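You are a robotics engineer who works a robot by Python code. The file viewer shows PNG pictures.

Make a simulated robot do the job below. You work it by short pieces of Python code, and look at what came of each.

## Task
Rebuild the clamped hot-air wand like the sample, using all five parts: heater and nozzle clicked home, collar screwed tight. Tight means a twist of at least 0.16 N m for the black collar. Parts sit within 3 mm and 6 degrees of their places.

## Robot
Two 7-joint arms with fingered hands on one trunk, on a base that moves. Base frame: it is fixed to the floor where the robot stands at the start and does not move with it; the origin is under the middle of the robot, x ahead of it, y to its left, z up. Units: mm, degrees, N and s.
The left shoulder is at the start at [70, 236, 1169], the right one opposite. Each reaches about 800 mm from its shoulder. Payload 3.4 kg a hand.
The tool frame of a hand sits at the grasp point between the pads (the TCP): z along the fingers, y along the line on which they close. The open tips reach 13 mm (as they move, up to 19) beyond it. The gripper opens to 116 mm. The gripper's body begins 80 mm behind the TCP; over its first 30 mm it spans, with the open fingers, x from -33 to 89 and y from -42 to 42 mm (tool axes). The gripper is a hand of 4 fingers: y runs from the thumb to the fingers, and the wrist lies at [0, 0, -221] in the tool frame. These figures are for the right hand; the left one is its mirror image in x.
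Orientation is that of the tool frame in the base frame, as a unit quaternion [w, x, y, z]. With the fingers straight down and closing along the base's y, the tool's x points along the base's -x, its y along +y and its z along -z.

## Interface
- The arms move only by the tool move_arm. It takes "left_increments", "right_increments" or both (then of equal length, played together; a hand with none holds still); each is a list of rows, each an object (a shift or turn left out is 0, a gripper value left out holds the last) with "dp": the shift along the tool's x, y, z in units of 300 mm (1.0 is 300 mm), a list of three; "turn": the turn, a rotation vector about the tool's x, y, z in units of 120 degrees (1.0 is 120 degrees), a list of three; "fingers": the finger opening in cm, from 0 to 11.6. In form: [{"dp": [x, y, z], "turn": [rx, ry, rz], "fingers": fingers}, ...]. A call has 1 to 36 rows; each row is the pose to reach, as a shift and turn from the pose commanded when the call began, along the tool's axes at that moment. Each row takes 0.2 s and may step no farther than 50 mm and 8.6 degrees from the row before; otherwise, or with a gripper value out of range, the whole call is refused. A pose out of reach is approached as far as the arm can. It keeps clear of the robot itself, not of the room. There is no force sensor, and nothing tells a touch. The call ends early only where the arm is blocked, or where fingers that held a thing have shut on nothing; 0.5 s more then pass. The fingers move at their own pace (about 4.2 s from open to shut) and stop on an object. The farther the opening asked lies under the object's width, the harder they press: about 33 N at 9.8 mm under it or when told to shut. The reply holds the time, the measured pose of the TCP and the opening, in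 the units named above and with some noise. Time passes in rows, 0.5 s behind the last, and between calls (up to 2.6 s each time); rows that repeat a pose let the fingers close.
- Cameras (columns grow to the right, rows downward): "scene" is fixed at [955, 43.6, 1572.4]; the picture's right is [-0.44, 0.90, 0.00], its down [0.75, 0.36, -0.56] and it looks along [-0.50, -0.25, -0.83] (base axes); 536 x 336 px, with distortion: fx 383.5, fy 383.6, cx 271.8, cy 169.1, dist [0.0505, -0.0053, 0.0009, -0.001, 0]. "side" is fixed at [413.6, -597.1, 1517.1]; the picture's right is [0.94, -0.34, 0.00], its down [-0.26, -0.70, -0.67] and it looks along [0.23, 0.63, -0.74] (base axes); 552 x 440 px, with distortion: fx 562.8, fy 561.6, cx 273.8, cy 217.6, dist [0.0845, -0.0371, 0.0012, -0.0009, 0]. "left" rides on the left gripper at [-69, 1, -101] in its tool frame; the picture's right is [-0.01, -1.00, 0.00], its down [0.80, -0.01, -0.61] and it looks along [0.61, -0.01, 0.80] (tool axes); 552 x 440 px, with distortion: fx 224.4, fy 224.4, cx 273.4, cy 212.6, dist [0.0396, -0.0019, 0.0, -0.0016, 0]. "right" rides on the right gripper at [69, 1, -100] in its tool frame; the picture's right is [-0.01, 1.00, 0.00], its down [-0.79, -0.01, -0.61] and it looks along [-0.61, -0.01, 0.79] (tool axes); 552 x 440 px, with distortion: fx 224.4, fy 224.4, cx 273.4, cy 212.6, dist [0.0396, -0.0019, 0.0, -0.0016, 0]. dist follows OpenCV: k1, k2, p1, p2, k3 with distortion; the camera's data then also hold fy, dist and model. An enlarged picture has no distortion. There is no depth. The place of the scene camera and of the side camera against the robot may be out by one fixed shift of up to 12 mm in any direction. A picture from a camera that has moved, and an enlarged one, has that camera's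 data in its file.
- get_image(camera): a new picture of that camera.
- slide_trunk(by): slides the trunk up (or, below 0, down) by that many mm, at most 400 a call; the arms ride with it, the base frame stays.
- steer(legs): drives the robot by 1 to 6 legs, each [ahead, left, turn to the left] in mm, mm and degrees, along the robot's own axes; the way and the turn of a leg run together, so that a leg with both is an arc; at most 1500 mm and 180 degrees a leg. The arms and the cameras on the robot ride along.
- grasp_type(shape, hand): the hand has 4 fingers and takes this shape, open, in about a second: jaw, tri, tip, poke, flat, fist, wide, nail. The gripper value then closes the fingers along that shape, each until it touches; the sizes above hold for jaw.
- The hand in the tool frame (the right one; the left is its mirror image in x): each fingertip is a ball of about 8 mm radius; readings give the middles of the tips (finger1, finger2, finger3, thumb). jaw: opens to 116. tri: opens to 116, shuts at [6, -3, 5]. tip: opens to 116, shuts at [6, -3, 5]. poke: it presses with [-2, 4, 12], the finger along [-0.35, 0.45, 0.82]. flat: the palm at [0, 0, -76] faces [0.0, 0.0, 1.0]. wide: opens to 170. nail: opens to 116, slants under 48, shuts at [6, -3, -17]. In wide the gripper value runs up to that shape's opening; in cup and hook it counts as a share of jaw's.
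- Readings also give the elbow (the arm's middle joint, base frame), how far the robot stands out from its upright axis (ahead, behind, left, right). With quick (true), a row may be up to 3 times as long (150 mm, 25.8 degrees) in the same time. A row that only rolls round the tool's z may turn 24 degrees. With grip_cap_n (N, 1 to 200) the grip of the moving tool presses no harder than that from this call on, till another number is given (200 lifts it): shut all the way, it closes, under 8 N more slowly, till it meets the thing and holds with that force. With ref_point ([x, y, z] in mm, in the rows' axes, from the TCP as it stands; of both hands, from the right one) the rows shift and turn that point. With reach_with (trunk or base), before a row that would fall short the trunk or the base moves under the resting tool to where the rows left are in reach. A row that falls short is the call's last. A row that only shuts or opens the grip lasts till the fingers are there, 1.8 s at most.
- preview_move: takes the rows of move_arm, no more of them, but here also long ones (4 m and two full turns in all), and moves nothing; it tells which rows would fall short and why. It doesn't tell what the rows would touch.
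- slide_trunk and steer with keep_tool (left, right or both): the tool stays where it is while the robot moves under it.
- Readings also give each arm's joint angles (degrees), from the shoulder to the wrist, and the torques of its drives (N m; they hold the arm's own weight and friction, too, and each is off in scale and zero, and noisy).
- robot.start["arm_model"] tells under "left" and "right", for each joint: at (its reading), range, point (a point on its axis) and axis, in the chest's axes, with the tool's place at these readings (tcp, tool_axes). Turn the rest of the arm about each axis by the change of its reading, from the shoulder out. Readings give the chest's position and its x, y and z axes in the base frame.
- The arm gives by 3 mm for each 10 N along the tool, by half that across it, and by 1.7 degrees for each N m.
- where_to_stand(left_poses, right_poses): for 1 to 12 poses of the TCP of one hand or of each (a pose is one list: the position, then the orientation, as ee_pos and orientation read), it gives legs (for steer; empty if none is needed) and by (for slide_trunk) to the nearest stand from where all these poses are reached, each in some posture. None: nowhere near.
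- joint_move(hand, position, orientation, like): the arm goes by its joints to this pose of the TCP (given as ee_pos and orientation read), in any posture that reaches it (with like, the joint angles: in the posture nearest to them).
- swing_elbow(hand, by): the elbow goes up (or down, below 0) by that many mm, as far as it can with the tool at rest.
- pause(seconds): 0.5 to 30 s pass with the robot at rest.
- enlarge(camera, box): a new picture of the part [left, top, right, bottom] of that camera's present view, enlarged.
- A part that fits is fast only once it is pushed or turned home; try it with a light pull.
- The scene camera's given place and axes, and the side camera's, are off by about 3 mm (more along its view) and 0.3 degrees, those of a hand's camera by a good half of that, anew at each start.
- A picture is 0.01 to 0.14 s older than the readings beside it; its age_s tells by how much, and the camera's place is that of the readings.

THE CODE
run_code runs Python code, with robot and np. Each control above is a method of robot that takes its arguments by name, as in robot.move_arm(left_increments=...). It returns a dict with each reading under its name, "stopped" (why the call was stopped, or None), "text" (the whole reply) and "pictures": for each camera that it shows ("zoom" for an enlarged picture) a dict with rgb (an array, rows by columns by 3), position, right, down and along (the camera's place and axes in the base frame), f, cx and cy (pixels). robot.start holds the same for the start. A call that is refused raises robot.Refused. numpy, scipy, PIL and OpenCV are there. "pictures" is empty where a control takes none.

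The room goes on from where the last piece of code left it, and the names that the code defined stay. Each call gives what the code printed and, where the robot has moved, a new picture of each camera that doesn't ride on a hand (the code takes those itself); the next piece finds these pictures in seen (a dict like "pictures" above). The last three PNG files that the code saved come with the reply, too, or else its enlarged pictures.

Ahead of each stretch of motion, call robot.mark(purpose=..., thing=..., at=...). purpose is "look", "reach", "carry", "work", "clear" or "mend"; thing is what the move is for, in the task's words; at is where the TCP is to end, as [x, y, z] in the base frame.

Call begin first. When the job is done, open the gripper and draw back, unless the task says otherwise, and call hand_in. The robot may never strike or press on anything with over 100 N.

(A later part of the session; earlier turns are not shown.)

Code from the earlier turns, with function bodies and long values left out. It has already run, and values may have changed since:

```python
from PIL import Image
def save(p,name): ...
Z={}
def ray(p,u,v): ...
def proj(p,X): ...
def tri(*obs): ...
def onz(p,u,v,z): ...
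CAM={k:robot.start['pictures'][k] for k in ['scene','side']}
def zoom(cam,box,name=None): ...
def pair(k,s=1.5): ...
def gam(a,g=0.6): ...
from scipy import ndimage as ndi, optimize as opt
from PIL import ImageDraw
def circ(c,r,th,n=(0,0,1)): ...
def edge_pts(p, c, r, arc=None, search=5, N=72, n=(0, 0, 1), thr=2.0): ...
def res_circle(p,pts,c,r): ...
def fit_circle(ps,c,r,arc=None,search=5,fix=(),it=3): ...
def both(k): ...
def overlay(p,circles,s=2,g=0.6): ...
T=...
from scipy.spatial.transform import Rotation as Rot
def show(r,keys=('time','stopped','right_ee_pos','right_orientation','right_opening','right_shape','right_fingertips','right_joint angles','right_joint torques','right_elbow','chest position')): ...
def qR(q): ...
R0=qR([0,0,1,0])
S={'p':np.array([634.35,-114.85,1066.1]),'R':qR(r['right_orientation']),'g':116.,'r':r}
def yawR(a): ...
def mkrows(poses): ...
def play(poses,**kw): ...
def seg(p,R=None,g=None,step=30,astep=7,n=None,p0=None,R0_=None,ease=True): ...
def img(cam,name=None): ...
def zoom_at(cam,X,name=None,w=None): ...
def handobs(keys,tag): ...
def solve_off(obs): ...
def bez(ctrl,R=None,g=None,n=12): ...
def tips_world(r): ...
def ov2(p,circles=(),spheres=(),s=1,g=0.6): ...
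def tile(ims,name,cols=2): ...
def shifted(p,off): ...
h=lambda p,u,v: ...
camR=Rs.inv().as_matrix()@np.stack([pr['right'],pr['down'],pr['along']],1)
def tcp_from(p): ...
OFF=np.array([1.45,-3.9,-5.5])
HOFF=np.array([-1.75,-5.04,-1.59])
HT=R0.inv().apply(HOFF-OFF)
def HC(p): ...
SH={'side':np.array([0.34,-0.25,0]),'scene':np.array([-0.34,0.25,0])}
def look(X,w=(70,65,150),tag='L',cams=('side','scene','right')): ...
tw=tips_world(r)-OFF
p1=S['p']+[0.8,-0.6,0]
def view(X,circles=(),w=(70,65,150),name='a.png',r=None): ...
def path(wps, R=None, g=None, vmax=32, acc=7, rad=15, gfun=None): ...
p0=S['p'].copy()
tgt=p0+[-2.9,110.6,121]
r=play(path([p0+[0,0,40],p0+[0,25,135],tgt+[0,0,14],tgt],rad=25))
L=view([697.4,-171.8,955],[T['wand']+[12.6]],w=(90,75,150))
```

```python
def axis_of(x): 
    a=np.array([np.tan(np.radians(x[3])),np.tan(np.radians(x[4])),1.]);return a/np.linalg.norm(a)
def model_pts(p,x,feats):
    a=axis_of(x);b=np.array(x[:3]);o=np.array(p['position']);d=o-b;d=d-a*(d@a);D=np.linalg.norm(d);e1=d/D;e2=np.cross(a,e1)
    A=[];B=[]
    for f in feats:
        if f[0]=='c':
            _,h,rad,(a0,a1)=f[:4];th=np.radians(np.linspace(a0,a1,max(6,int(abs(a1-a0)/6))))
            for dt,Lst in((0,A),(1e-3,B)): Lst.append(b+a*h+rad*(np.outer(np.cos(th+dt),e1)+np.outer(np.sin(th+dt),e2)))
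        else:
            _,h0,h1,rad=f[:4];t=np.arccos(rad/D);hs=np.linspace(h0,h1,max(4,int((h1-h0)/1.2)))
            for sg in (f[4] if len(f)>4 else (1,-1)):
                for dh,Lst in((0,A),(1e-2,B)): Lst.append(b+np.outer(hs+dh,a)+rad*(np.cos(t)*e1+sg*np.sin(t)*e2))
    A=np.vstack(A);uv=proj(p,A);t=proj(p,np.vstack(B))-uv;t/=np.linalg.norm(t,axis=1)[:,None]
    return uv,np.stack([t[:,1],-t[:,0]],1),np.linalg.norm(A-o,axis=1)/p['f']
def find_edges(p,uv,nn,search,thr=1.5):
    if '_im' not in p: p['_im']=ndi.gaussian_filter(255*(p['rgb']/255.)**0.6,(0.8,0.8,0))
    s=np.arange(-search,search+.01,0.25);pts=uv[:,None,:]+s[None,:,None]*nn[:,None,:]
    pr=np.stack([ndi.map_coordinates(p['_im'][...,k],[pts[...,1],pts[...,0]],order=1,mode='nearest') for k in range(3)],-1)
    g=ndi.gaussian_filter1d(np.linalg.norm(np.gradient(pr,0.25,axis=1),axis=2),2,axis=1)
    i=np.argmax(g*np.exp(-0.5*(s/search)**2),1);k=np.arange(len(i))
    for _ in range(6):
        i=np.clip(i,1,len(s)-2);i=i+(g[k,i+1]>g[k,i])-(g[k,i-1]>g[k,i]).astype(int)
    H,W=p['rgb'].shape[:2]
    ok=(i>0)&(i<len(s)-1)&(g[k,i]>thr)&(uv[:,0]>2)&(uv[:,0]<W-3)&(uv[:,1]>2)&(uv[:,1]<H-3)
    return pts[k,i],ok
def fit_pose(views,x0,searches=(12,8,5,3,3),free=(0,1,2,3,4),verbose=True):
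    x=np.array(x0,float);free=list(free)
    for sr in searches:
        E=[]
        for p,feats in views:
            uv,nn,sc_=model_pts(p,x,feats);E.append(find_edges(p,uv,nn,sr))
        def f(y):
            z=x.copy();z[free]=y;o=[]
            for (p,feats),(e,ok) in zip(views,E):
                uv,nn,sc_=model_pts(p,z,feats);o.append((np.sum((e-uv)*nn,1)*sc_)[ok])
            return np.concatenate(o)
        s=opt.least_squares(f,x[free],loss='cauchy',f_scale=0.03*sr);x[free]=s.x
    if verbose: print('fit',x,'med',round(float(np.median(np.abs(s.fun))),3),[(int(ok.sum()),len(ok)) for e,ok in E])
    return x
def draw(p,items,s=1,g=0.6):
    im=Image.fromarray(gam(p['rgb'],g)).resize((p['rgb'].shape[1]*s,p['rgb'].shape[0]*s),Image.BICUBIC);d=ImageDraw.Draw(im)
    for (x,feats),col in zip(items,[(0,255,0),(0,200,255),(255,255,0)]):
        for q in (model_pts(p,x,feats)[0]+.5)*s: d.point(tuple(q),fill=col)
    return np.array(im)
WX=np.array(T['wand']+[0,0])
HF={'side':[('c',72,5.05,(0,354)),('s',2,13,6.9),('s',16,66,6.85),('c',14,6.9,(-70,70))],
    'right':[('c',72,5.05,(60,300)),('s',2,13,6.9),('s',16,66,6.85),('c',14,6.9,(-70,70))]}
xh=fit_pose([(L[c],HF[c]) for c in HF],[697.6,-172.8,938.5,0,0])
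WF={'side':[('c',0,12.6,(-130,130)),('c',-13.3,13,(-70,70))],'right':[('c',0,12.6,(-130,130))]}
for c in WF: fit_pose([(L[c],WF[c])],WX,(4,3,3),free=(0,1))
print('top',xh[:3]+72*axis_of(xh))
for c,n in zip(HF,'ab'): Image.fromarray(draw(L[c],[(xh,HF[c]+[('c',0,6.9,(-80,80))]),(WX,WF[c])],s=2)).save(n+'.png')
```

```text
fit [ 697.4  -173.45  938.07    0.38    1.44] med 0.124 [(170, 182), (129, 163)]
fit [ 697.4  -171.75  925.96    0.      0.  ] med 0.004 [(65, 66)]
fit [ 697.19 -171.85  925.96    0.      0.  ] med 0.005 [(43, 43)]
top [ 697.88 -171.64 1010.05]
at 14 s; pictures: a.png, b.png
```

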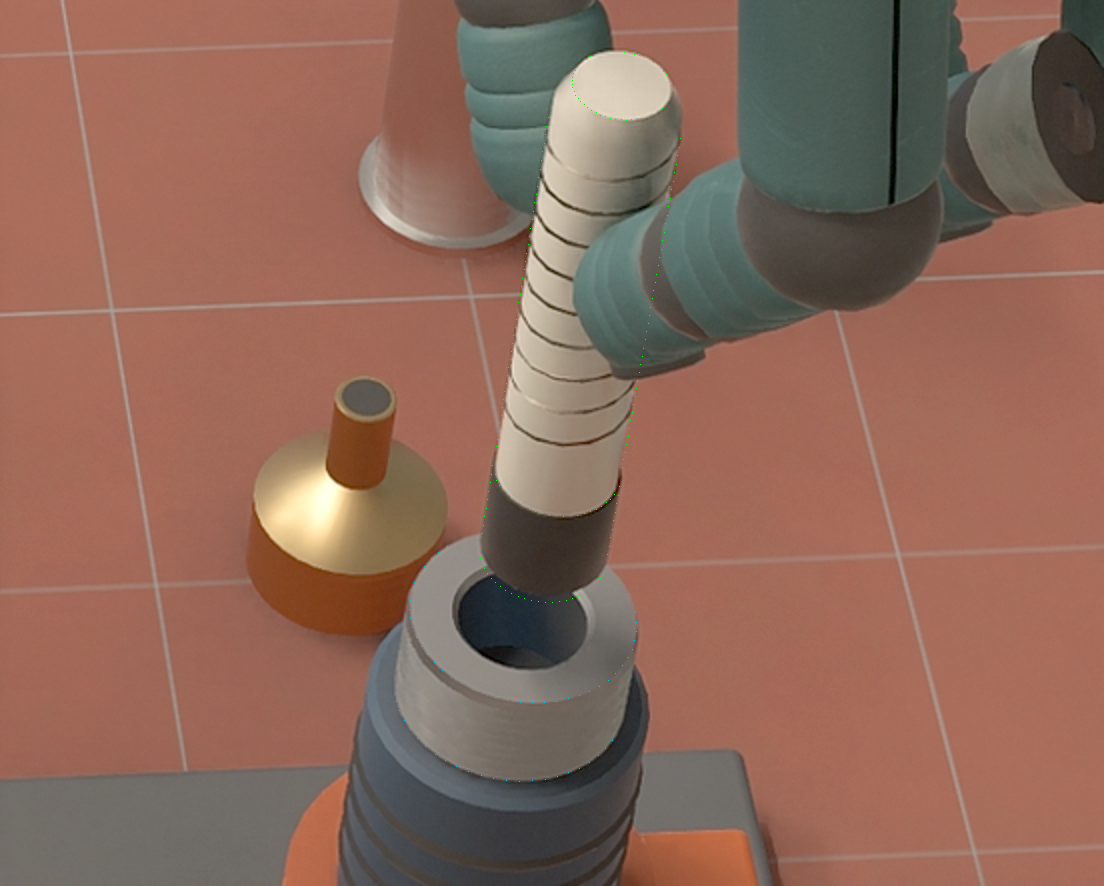

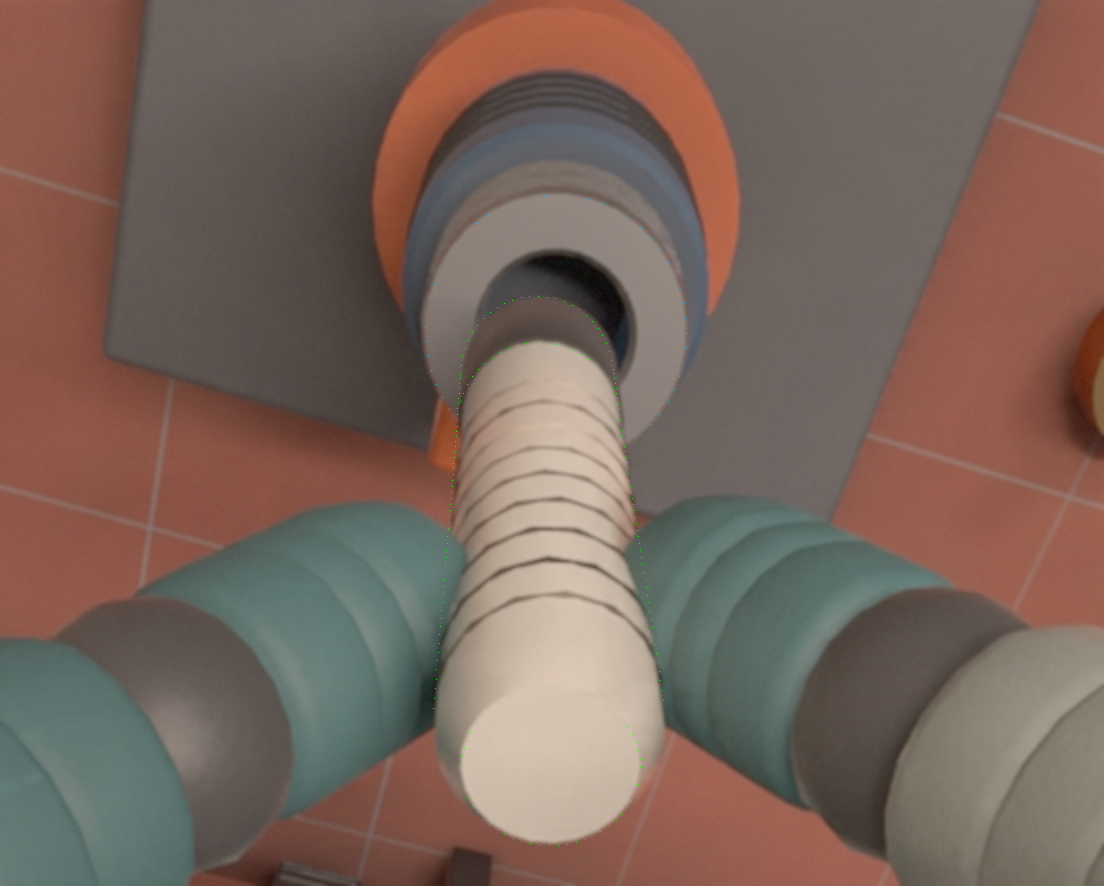

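```python
HF={'side':[('c',72,5.05,(0,354)),('s',2,13,6.9),('s',15,23,6.7),('s',25,66,6.7,(-1,)),('c',14,6.8,(-70,70))],
    'right':[('c',72,5.05,(60,300)),('s',2,13,6.9),('s',15,40,6.7),('c',14,6.8,(-70,70))]}
def reg(L,x,F):
    # register the hand camera on a known fixed rim
    y=fit_pose([(L['right'],F)],x,(6,4,3),free=(0,1),verbose=False)
    print('hand cam reg',y[:2]-x[:2]);L['right']=shifted(L['right'],np.r_[y[:2]-x[:2],0])
reg(L,WX,WF['right'])
xh=fit_pose([(L[c],HF[c]) for c in HF],xh,(5,3,3))
def aligned(x,goal,tilt=1.0):
    # commanded pose that brings the held part's bottom centre to goal, upright
    a=axis_of(x);rv=np.cross(a,[0,0,1])*tilt;Q=Rot.from_rotvec(rv)
    tcp=tcp_from(CAM['right'])[0]-OFF
    new=np.array(goal)+Q.apply(tcp-x[:3])
    return S['p']+(new-tcp),Q*S['R']
W=np.array(T['wand'])
pn,Rn=aligned(xh,W+[0,0,3.5]);print(pn-S['p'])
r=play(seg(pn,Rn,n=3)+[(pn,Rn,None)]);show(r)
L=look([697.4,-171.8,955],(90,75,150),cams=('side','right'));print(tcp_from(CAM['right']),S['p'])
reg(L,WX,WF['right'])
xh=fit_pose([(L[c],HF[c]) for c in HF],list(W+[0,0,2.5])+[0,0])
tile([draw(L[c],[(xh,HF[c]),(WX,WF[c])]) for c in HF],'a.png')
```

```text
hand cam reg [-0.18 -0.1 ]
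fit [ 697.48 -173.28  937.92    0.41    1.39] med 0.053 [(143, 146), (110, 121)]
[-0.53  0.14 -8.33]
time 15.1
stopped None
right_ee_pos [716.9, -175.5, 979.3]
right_orientation [0.003, 0.0, 1.0, 0.01]
right_opening 5.4
right_shape tri
right_fingertips [[18.7, 11.4, 5.0], [-19.1, 5.0, 4.7], [-18.9, -4.9, 4.0], [18.7, -11.1, 4.6]]
right_joint angles [-37.2, 125.0, 30.2, 106.9, 114.4, -70.4, -57.5]
right_joint torques [8.87, 4.24, 5.62, -1.93, -0.07, 0.04, -0.03]
right_elbow [453.7, -316.3, 1290.6]
chest position [266.0, 136.2, 1169.5]
(array([ 717.74, -176.89,  980.2 ]), array([ 1.15, -0.3 ,  0.16])) [ 718.77 -176.66  979.17]
hand cam reg [ 0.63 -1.1 ]
fit [ 697.16 -171.83  928.36   -0.04    0.38] med 0.081 [(144, 146), (109, 121)]
at 15 s; pictures: scene, side, a.png
```

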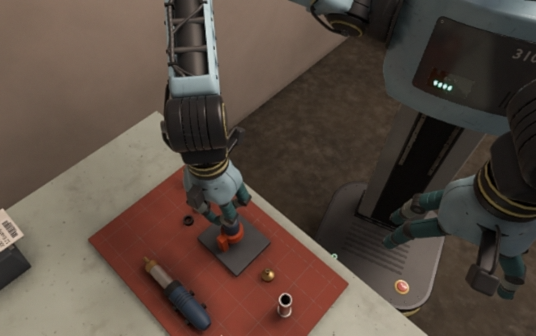

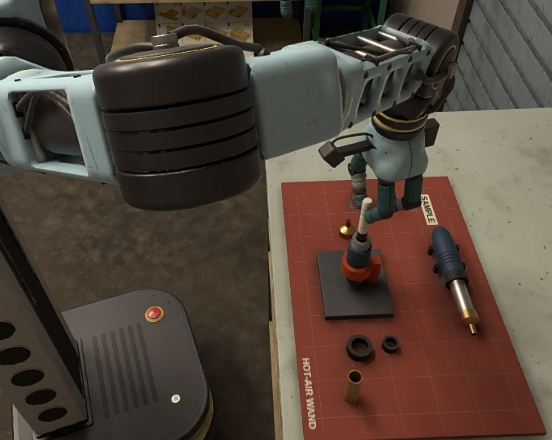

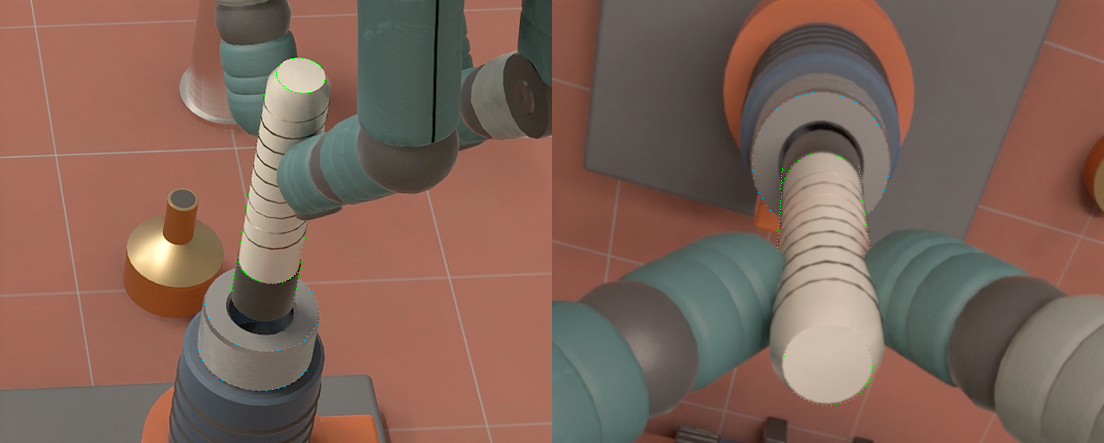

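```python
p0=S['p'].copy()
robot.mark(purpose='work',thing='heater',at=[float(v) for v in p0+[0,0,-17]])
r=play([(p0+[0.15,0,-d],S['R'],None) for d in (2,4,6.5,9.5,12.5,15,17,19)]);show(r)
L=look([697.4,-171.8,950],(90,75,150),cams=('side','right'));print(tcp_from(CAM['right']),S['p'])
reg(L,WX,WF['right'])
HF2={'side':[('c',72,5.05,(0,354)),('s',15,23,6.7),('s',25,66,6.7,(-1,)),('c',14,6.8,(-70,70))],
    'right':[('c',72,5.05,(60,300)),('s',15,40,6.7),('c',14,6.8,(-70,70))]}
dz=tcp_from(CAM['right'])[0][2]-980.2
xh=fit_pose([(L[c],HF2[c]) for c in HF],[W[0],W[1],928.4+dz,0,0])
tile([draw(L[c],[(xh,HF2[c]),(WX,WF[c])]) for c in HF],'a.png')
```

```text
time 17.0
stopped None
right_ee_pos [719.3, -175.3, 963.7]
right_orientation [0.003, 0.0, 1.0, 0.01]
right_opening 5.7
right_shape tri
right_fingertips [[18.7, 11.4, 5.0], [-19.1, 5.0, 4.7], [-18.9, -4.9, 4.0], [17.0, -11.4, 4.0]]
right_joint angles [-39.2, 125.2, 29.6, 107.0, 113.2, -68.1, -57.2]
right_joint torques [7.09, 4.41, 4.15, -1.27, -0.01, -0.13, -0.02]
right_elbow [457.0, -313.0, 1283.3]
chest position [266.1, 138.0, 1168.2]
(array([ 717.55, -175.52,  962.83]), array([ 1.15, -0.25,  0.05])) [ 718.92 -176.66  960.17]
hand cam reg [-0.23  0.46]
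fit [ 696.6  -173.07  911.59    1.19    1.86] med 0.099 [(122, 128), (57, 103)]
at 17 s; pictures: scene, side, a.png
```

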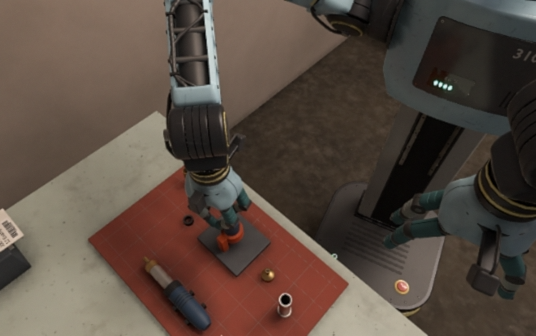

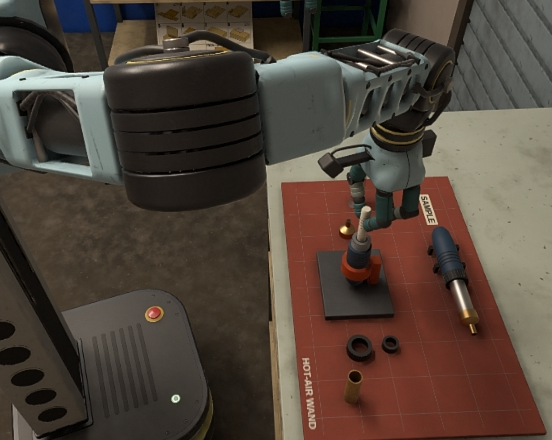

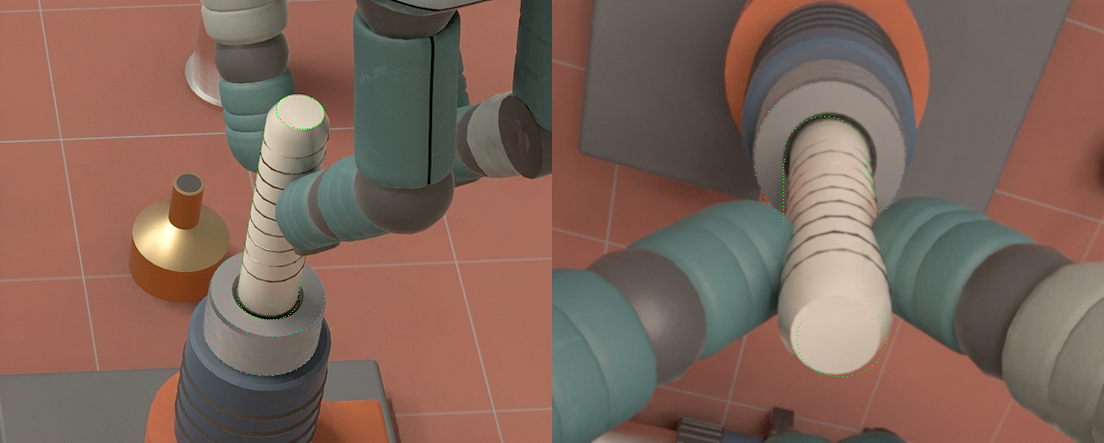

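```python
AM=robot.start['arm_model']['right']
def fk(r):
    q=np.array(r['right_joint angles'])-AM['at'];Rm=np.eye(3);t=np.zeros(3);ax=[];pt=[]
    for i in range(7):
        a=np.array(AM['axis'][i]);a/=np.linalg.norm(a);p=np.array(AM['point'][i])
        ax.append(Rm@a);pt.append(Rm@p+t)
        Q=Rot.from_rotvec(a*np.radians(q[i])).as_matrix();t=t+Rm@(p-Q@p);Rm=Rm@Q
    return np.array(ax),np.array(pt),Rm@np.array(AM['tcp'])+t
def force(r,tau0,at=(-19,0,-5)):
    ax,pt,tcp=fk(r);J=np.cross(ax,(tcp+at-pt)/1000)
    d=np.array(r['right_joint torques'])-tau0;w=1/np.array([.3,.3,.2,.2,.06,.06,.03])
    return -np.linalg.lstsq(J*w[:,None],d*w,rcond=None)[0]
tau0=np.array([8.9,4.3,5.6,-1.9,-0.06,0.04,-0.02])
print('force on hand',force(r,tau0))
L=look([697.4,-171.8,955],(65,75,150),cams=('side','right'))
TOPF=[('c',72,5.05,(0,354))]
x=fit_pose([(L['side'],TOPF)],[W[0],W[1],913,0,0],free=(0,2));print(x[2]+72)
x=fit_pose([(L['side'],HF2['side'])],x,(4,3,3),free=(0,2,3));print(x[2]+72)
Image.fromarray(draw(L['side'],[(x,HF2['side']),(WX,WF['side'])],s=2)).save('a.png')
```

```text
force on hand [1.03 0.17 4.23]
fit [ 697.35 -171.75  912.78    0.      0.  ] med 0.038 [(55, 59)]
984.7844833748285
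fit [ 697.48 -171.75  912.75   -0.06    0.  ] med 0.042 [(115, 128)]
984.7489149310378
at 17 s; pictures: a.png
```

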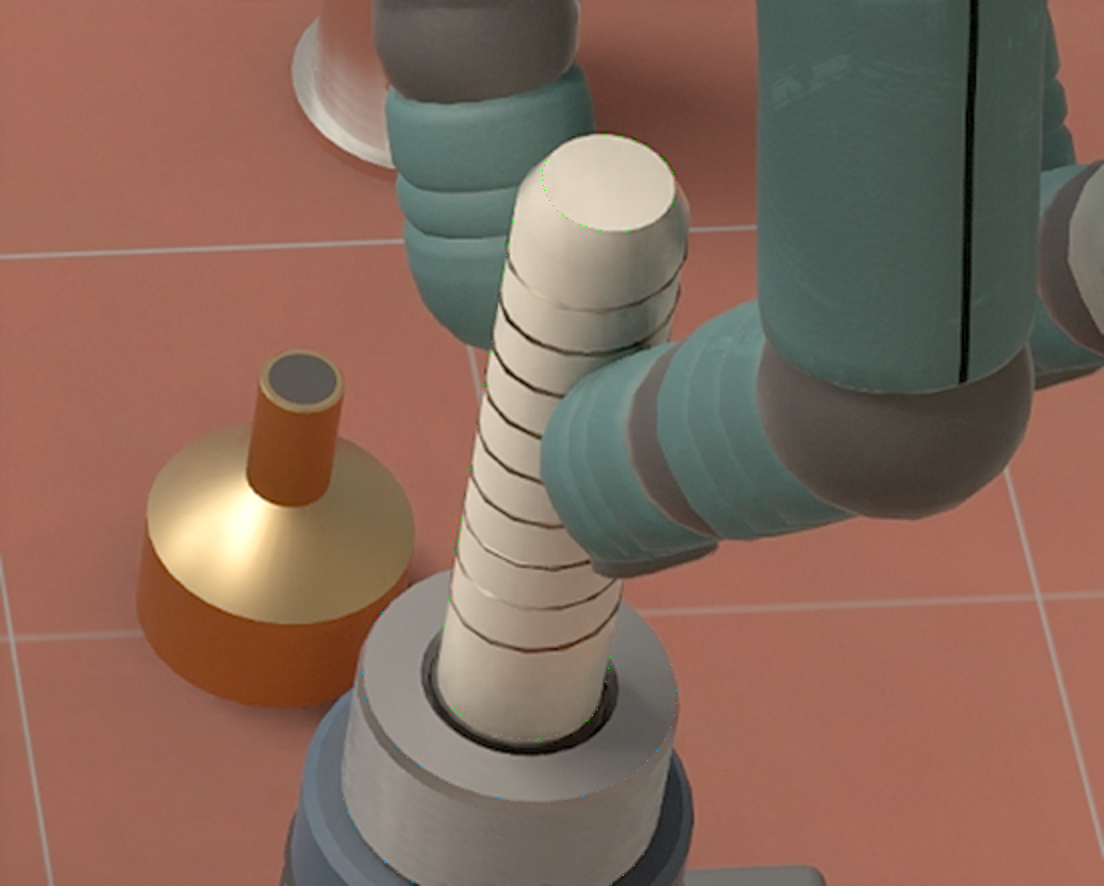

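```python
p1=S['p'].copy()
r=play([(p1+[0,0,-d],S['R'],None) for d in (1.5,3,4.5)]);show(r);print('force',force(r,tau0))
def heater_h():
    L=look([697.4,-171.8,955],(65,75,150),cams=('side','right'));print(tcp_from(CAM['right']),S['p'])
    x=fit_pose([(L['side'],TOPF)],[W[0],W[1],912.3,0,0],free=(0,2));print(x[2]+72)
    x=fit_pose([(L['side'],HF2['side'])],x,(4,3,3),free=(0,2,3));print(x[2]+72)
    tile([draw(L['side'],[(x,HF2['side']),(WX,WF['side'])]),gam(L['right']['rgb'])],'a.png')
heater_h()
```

```text
time 17.8
stopped None
right_ee_pos [717.5, -177.0, 962.6]
right_orientation [0.003, 0.0, 1.0, 0.009]
right_opening 6.0
right_shape tri
right_fingertips [[19.5, 11.8, 3.7], [-19.1, 5.0, 4.7], [-18.9, -4.9, 4.0], [17.0, -11.4, 4.0]]
right_joint angles [-39.7, 125.4, 29.7, 106.7, 113.3, -67.9, -57.3]
right_joint torques [4.25, 4.28, 2.39, -0.23, 0.3, 0.1, -0.02]
right_elbow [462.7, -315.4, 1281.8]
chest position [265.2, 137.2, 1168.8]
force [ 1.41 -1.52 11.59]
(array([ 718.46, -175.69,  962.01]), array([ 1.21, -0.14,  0.14])) [ 718.92 -176.66  955.67]
fit [ 697.39 -171.75  912.88    0.      0.  ] med 0.026 [(56, 59)]
984.8771428560746
fit [ 697.47 -171.75  912.82   -0.01    0.  ] med 0.044 [(115, 128)]
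984.8152321024447
at 18 s; pictures: scene, side, a.png
```

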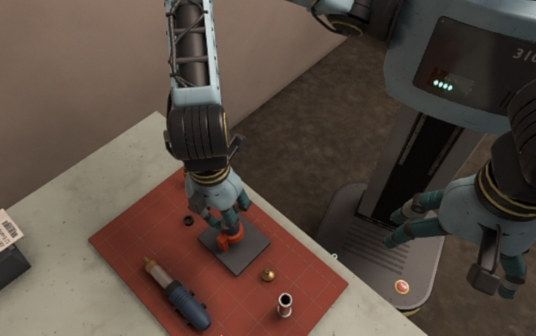

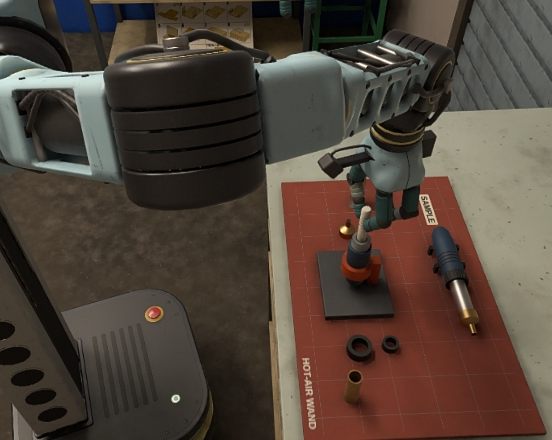

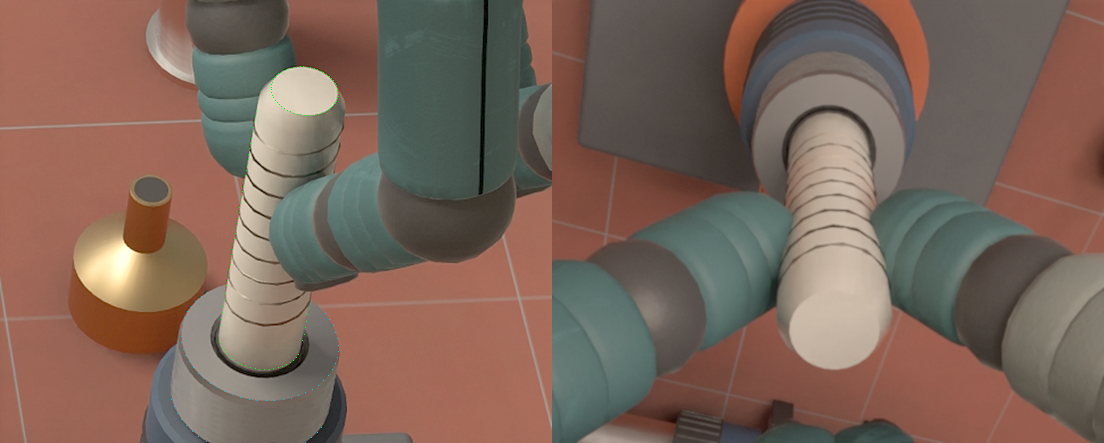

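```python
p1=S['p'].copy()
r=play([(np.r_[p1[:2],z],S['R'],None) for z in (958,961.5,964,965.5,965.5)]);show(r);print('force',force(r,tau0))
heater_h()
```

```text
time 18.9
stopped None
right_ee_pos [718.8, -177.0, 964.1]
right_orientation [0.004, 0.0, 1.0, 0.012]
right_opening 5.7
right_shape tri
right_fingertips [[19.2, 11.8, 4.4], [-19.1, 5.0, 4.7], [-18.9, -4.9, 4.0], [19.1, -10.8, 4.4]]
right_joint angles [-38.8, 124.8, 29.6, 107.3, 113.2, -68.1, -57.1]
right_joint torques [11.79, 5.27, 7.82, -2.36, -0.03, 0.18, 0.03]
right_elbow [456.2, -313.3, 1282.4]
chest position [265.8, 134.5, 1169.3]
force [-0.77 -0.56 -6.97]
(array([ 717.96, -176.09,  965.45]), array([ 1.4 , -0.43,  0.04])) [ 718.92 -176.66  965.5 ]
fit [ 697.58 -171.75  912.77    0.      0.  ] med 0.037 [(56, 59)]
984.7713224466963
fit [ 697.52 -171.75  912.73    0.09    0.  ] med 0.042 [(111, 128)]
984.7305942124713
at 19 s; pictures: scene, side, a.png
```

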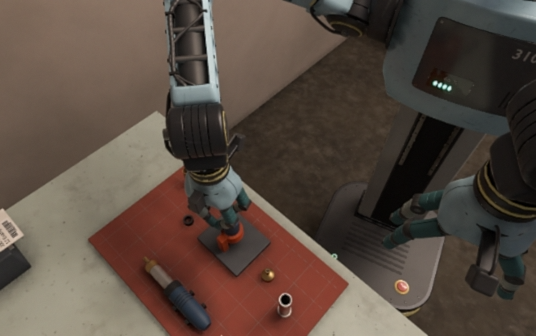

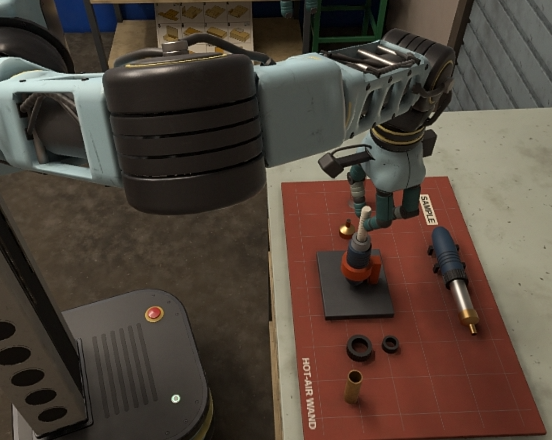

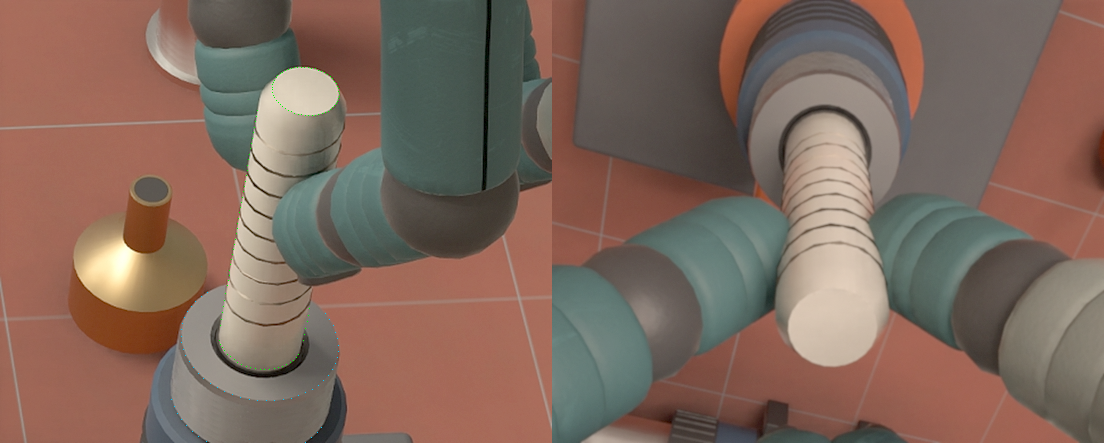

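```python
PIN=np.array([21.6,-4.8,-1.2])
p1=S['p'].copy()
robot.mark(purpose='clear',thing='heater',at=[float(p1[0]),float(p1[1]),1008.])
pz=np.r_[p1[:2],963.5]
r=play([(pz,S['R'],30),(pz,S['R'],30)]+seg(np.r_[p1[:2],1008],R0,30,n=4,p0=pz));show(r,('stopped','right_ee_pos','right_opening','right_fingertips'))
if not r['stopped']:
    tg=np.array([617.33,-330.08,857])+PIN
    robot.mark(purpose='reach',thing='sleeve',at=[float(v) for v in tg])
    r=play(path([[680,-255,1008],tg+[0,0,75],tg],R0,28,rad=45,vmax=36));show(r)
    L=view([617.3,-330,850],[T['sleeve']+[7.5]])
```

```text
stopped None
right_ee_pos [718.5, -176.3, 1009.4]
right_opening 30.9
right_fingertips [[18.9, 24.0, 5.9], [-19.4, 22.3, 4.6], [-19.2, -23.5, 4.6], [19.0, -23.2, 4.7]]
time 24.7
stopped None
right_ee_pos [639.7, -334.5, 856.9]
right_orientation [-0.001, -0.001, 1.0, 0.0]
right_opening 28.4
right_shape tri
right_fingertips [[19.3, 21.5, 5.5], [-18.5, 22.3, 3.7], [-18.4, -21.8, 3.4], [18.7, -22.6, 3.4]]
right_joint angles [-17.6, 70.2, 15.1, 106.0, 70.9, -91.8, -80.0]
right_joint torques [5.0, 8.4, 6.37, 1.82, -0.09, -0.11, -0.03]
right_elbow [330.9, -359.0, 1079.1]
chest position [265.0, 136.0, 1169.3]
pinch [ 619.24 -331.19  857.99]
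tcp now (array([ 638.99, -334.86,  858.17]), array([0.05, 0.07, 0.03])) cmd [ 638.93 -334.88  855.8 ]
at 25 s; pictures: scene, side, a.png
```

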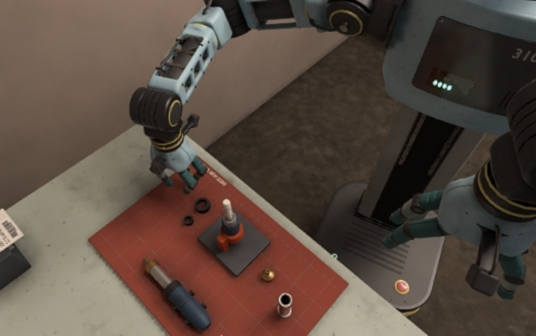

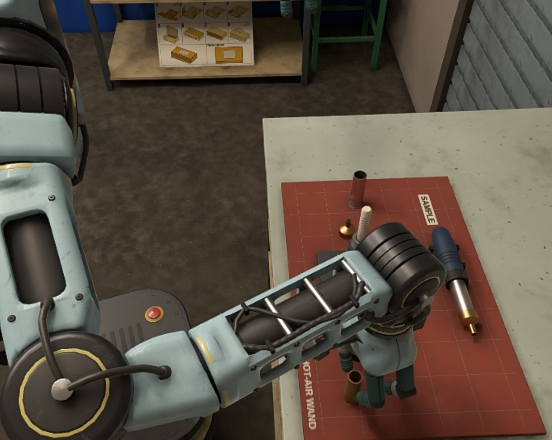

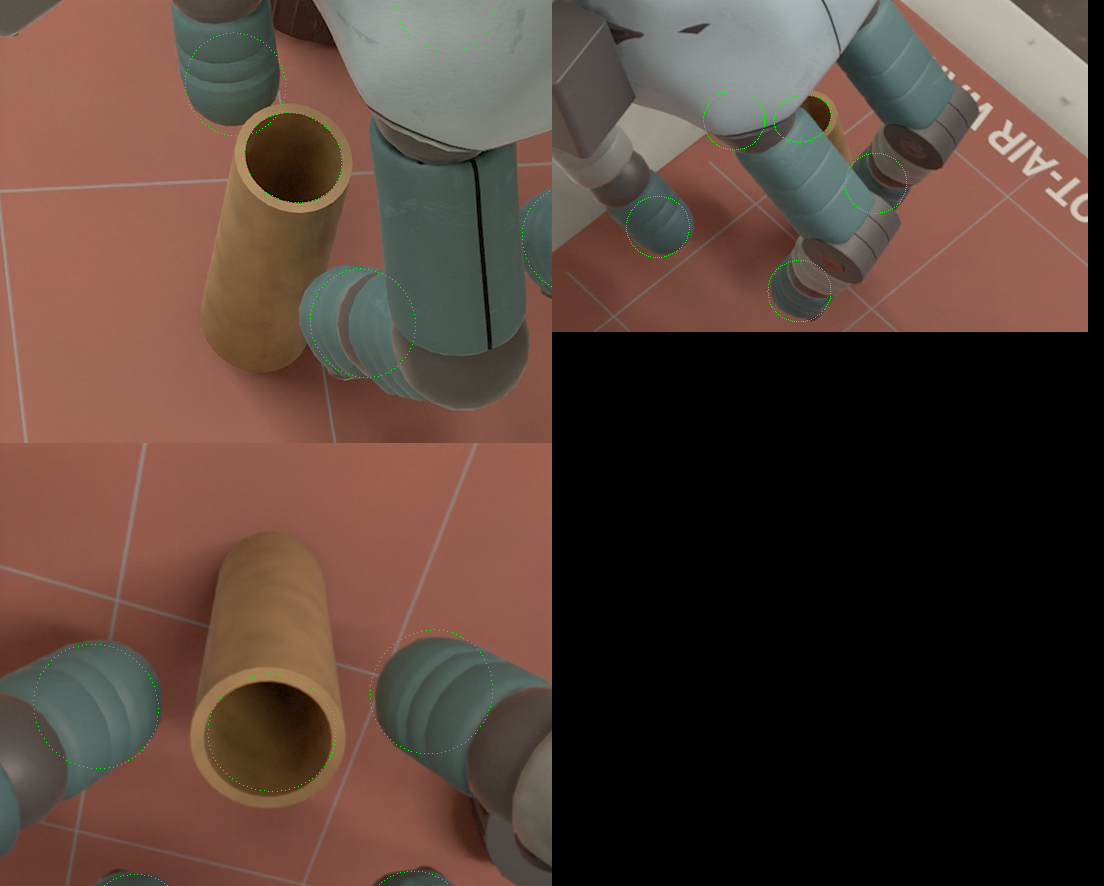

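```python
def fit_tip(views,c0,rad=8.0,searches=(12,8,4,3)):
    # views: (picture, (a0,a1)) silhouette arcs in picture angles (deg; 0 = right, 90 = down)
    c=np.array(c0,float)
    def mp(p,c,arc):
        d=c-p['position'];D=np.linalg.norm(d);d=d/D;e1=p['right']-d*(d@p['right']);e1/=np.linalg.norm(e1);e2=np.cross(d,e1)
        th=np.radians(np.linspace(*arc,30));X=c+rad*(np.outer(np.cos(th),e1)+np.outer(np.sin(th),e2))
        uv=proj(p,X);n=uv-proj(p,c);return uv,n/np.linalg.norm(n,axis=1)[:,None],D/p['f']
    for sr in searches:
        E=[find_edges(p,*mp(p,c,arc)[:2],sr) for p,arc in views]
        def f(y):
            o=[]
            for (p,arc),(e,ok) in zip(views,E):
                uv,n,k=mp(p,y,arc);o.append((np.sum((e-uv)*n,1)*k)[ok])
            return np.concatenate(o)
        s=opt.least_squares(f,c,loss='cauchy',f_scale=0.03*sr);c=s.x
    return c,round(float(np.median(np.abs(s.fun))),3)
def pinch_meas(L):
    tw=tips_world(S['r'])-OFF
    a=fit_tip([(L['side'],(70,180)),(L['right'],(140,290))],tw[0]);b=fit_tip([(L['side'],(140,260)),(L['right'],(-110,40))],tw[3])
    print(a,b);return (a[0]+b[0])/2
reg(L,np.array(T['sleeve']+[0,0]),[('c',0,7.5,(0,354))])
pm=pinch_meas(L);print(pm,np.array(T['sleeve'])-pm)
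```

```text
hand cam reg [ 0.7  -0.56]
(array([ 618.3 , -308.17,  859.03]), 0.079) (array([ 618.09, -352.05,  859.17]), 0.08)
[ 618.2  -330.11  859.1 ] [-0.87  0.03 13.07]
at 25 s; pictures: none, as the robot has not moved
```

```python
p1=S['p']+[-0.8,0,0]
r=play([(p1,R0,22),(p1,R0,0),(p1,R0,0),(p1,R0,0)],grip_cap_n=10);show(r)
L=view([617.3,-330,850],[T['sleeve']+[7.5]])
```

```text
time 27.2
stopped None
right_ee_pos [637.8, -334.8, 857.1]
right_orientation [-0.001, -0.001, 1.0, 0.0]
right_opening 8.2
right_shape tri
right_fingertips [[18.7, 13.8, 5.2], [-19.0, 6.2, 4.8], [-19.5, -5.4, 4.7], [19.3, -12.6, 4.3]]
right_joint angles [-18.4, 69.8, 16.1, 106.4, 70.6, -92.0, -80.1]
right_joint torques [5.11, 8.51, 6.3, 1.63, 0.0, -0.03, 0.0]
right_elbow [328.9, -356.5, 1076.5]
chest position [264.9, 136.0, 1169.3]
pinch [ 617.34 -330.34  857.89]
tcp now (array([ 637.18, -334.64,  857.55]), array([0.02, 0.08, 0.09])) cmd [ 638.13 -334.88  855.8 ]
at 27 s; pictures: scene, side, a.png
```

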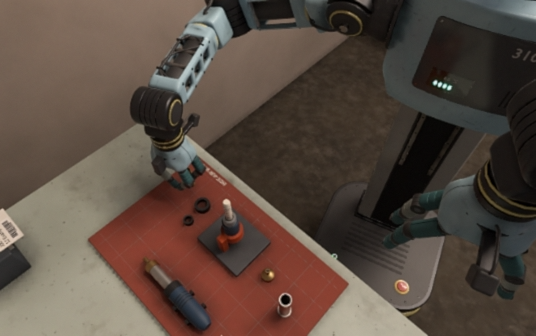

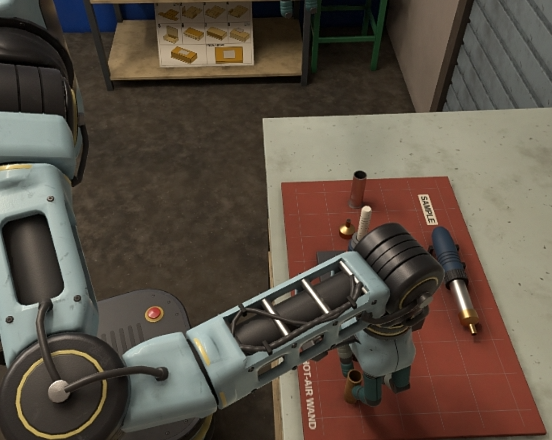

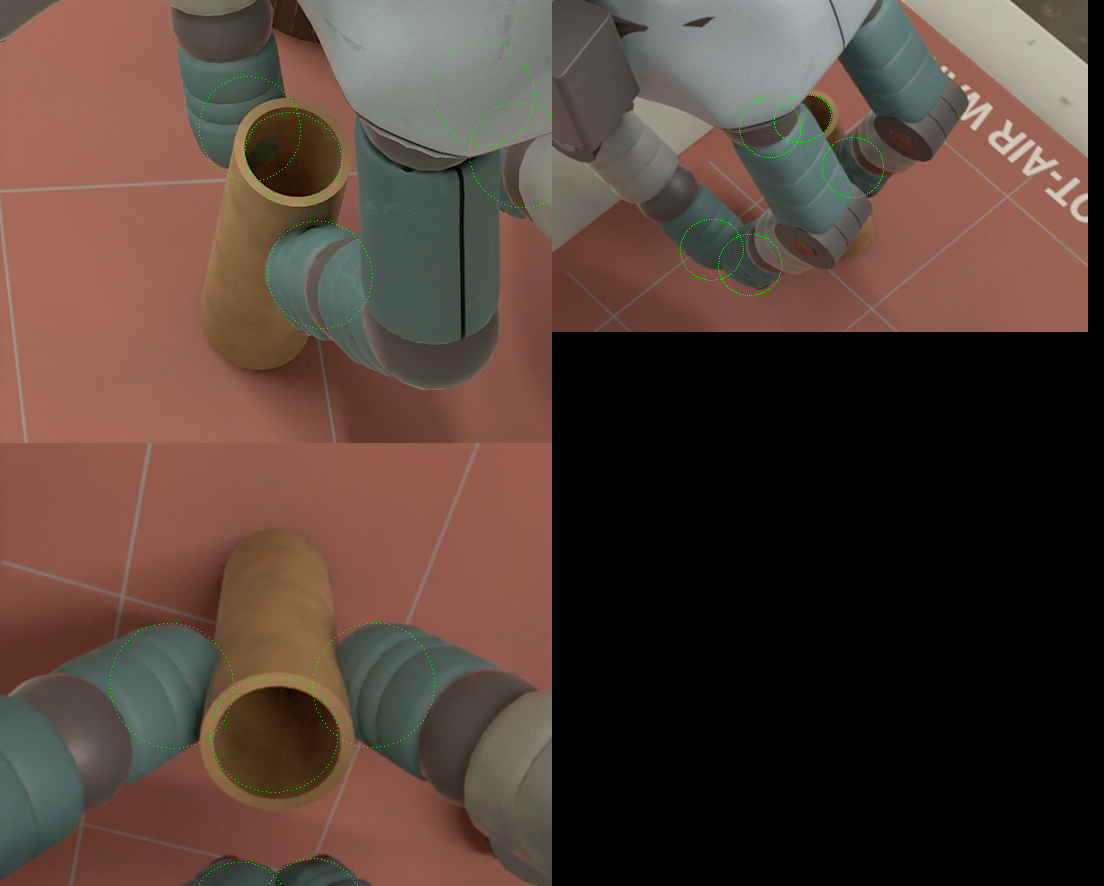

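```python
p0=S['p'].copy();tgt=p0+[80.3,158.1,180]
robot.mark(purpose='carry',thing='sleeve',at=[float(tgt[0]),float(tgt[1]),float(p0[2]+112)])
r=play(path([p0+[0,0,50],tgt+[-25,-50,18],tgt+[0,0,12],tgt],rad=35,vmax=36),grip_cap_n=7);show(r)
L=view([697.4,-171.8,1010],[T['wand']+[12.6],[W[0],W[1],984.8,5.05]],w=(95,75,150))
```

```text
time 30.9
stopped None
right_ee_pos [718.2, -175.0, 1037.1]
right_orientation [-0.001, 0.0, 1.0, 0.0]
right_opening 7.6
right_shape tri
right_fingertips [[18.7, 13.8, 5.2], [-19.0, 6.2, 4.8], [-18.4, -6.6, 4.3], [19.4, -14.4, 5.5]]
right_joint angles [-30.1, 128.0, 30.3, 104.7, 120.2, -77.0, -59.1]
right_joint torques [8.64, 4.47, 5.51, -2.26, -0.06, 0.06, 0.03]
right_elbow [443.7, -304.3, 1314.0]
chest position [266.5, 136.3, 1169.5]
pinch [ 697.69 -171.4  1037.29]
tcp now (array([ 716.6 , -174.2 , 1036.07]), array([0.12, 0.06, 0.16])) cmd [ 718.43 -176.78 1035.8 ]
at 31 s; pictures: scene, side, a.png
```

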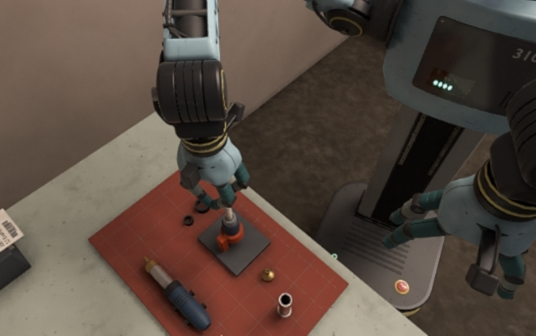

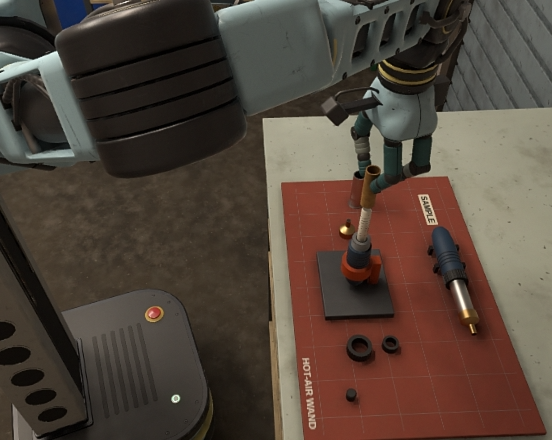

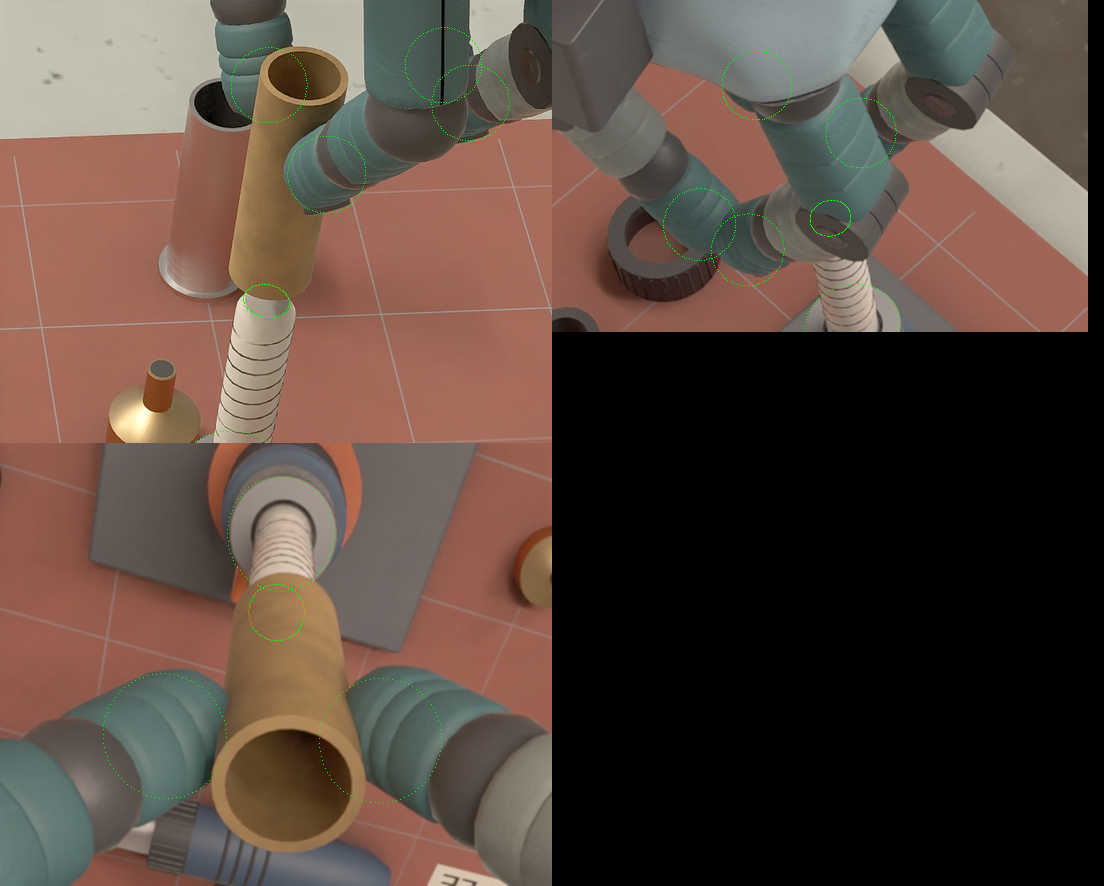

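```python
SF={'side':[('c',58.2,7.5,(0,354)),('c',58.2,9.1,(0,354)),('s',1,55,9.1,(-1,)),('s',1,18,9.1,(1,)),('c',0,9.1,(-80,80))],
    'right':[('c',58.2,7.5,(0,354)),('c',58.2,9.1,(0,354)),('s',1,30,9.1),('c',0,9.1,(-80,80))]}
reg(L,WX,WF['right'])
xs=fit_pose([(L[c],SF[c]) for c in SF],[697,-171,993.5,0,1]);print('top',xs[:3]+58.2*axis_of(xs))
tile([draw(L[c],[(xs,SF[c]),(WX,WF[c])]) for c in SF],'a.png')
```

```text
hand cam reg [-0.2   0.52]
fit [ 697.5  -170.67  993.39    0.29    0.66] med 0.045 [(202, 203), (123, 192)]
top [ 697.79 -170.   1051.59]
at 31 s; pictures: a.png
```

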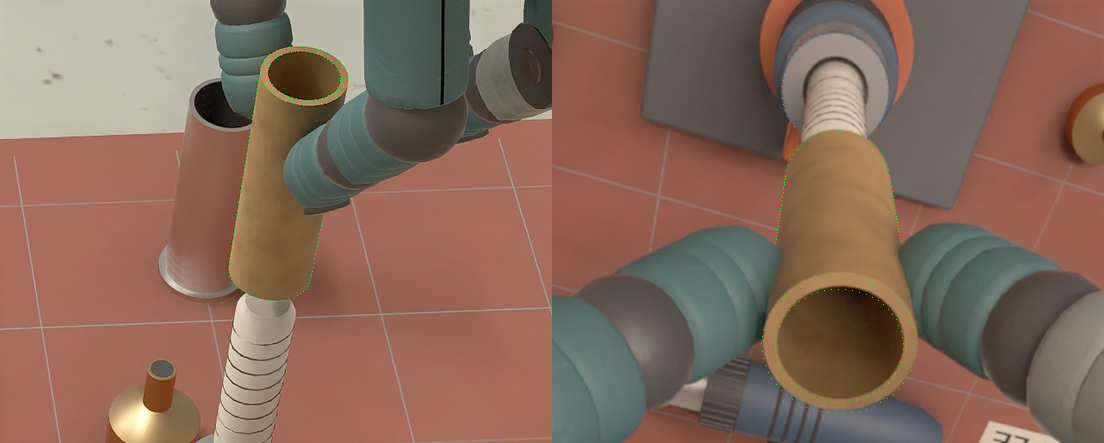

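```python
pn,Rn=aligned(xs,[W[0],W[1]+0.4,987]);print(pn-S['p'])
r=play(seg(pn,Rn,n=2,ease=False)+[(pn+[0,0,-d],Rn,None) for d in (3,6,10,15,20)]);show(r);print('force',force(r,tau0))
L=look([697.4,-171.8,975],(105,75,150),cams=('side','right'));print(tcp_from(CAM['right']),S['p'])
reg(L,WX,WF['right'])
xs=fit_pose([(L[c],SF[c]) for c in SF],[W[0],W[1],967.5,0,0]);print('top',xs[:3]+58.2*axis_of(xs))
tile([draw(L[c],[(xs,SF[c]),(WX,WF[c])]) for c in SF],'a.png')
```

```text
[-0.37 -1.24 -6.3 ]
time 32.8
stopped None
right_ee_pos [718.3, -177.4, 1011.4]
right_orientation [0.001, 0.0, 1.0, 0.007]
right_opening 7.6
right_shape tri
right_fingertips [[18.7, 13.8, 5.2], [-19.0, 6.2, 4.8], [-18.4, -6.6, 4.3], [19.4, -14.4, 5.5]]
right_joint angles [-32.4, 126.8, 29.0, 105.9, 118.2, -73.4, -59.0]
right_joint torques [8.85, 4.45, 5.5, -2.1, -0.07, 0.05, 0.03]
right_elbow [447.2, -309.8, 1304.9]
chest position [266.6, 136.4, 1169.5]
force [-0.11  0.03  0.08]
(array([ 718.84, -176.45, 1011.79]), array([ 0.75, -0.13,  0.03])) [ 718.06 -178.02 1009.5 ]
hand cam reg [-0.57  0.45]
fit [ 697.58 -172.87  967.85    0.42    0.3 ] med 0.046 [(199, 203), (90, 192)]
top [ 698.   -172.57 1026.05]
at 33 s; pictures: scene, side, a.png
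```

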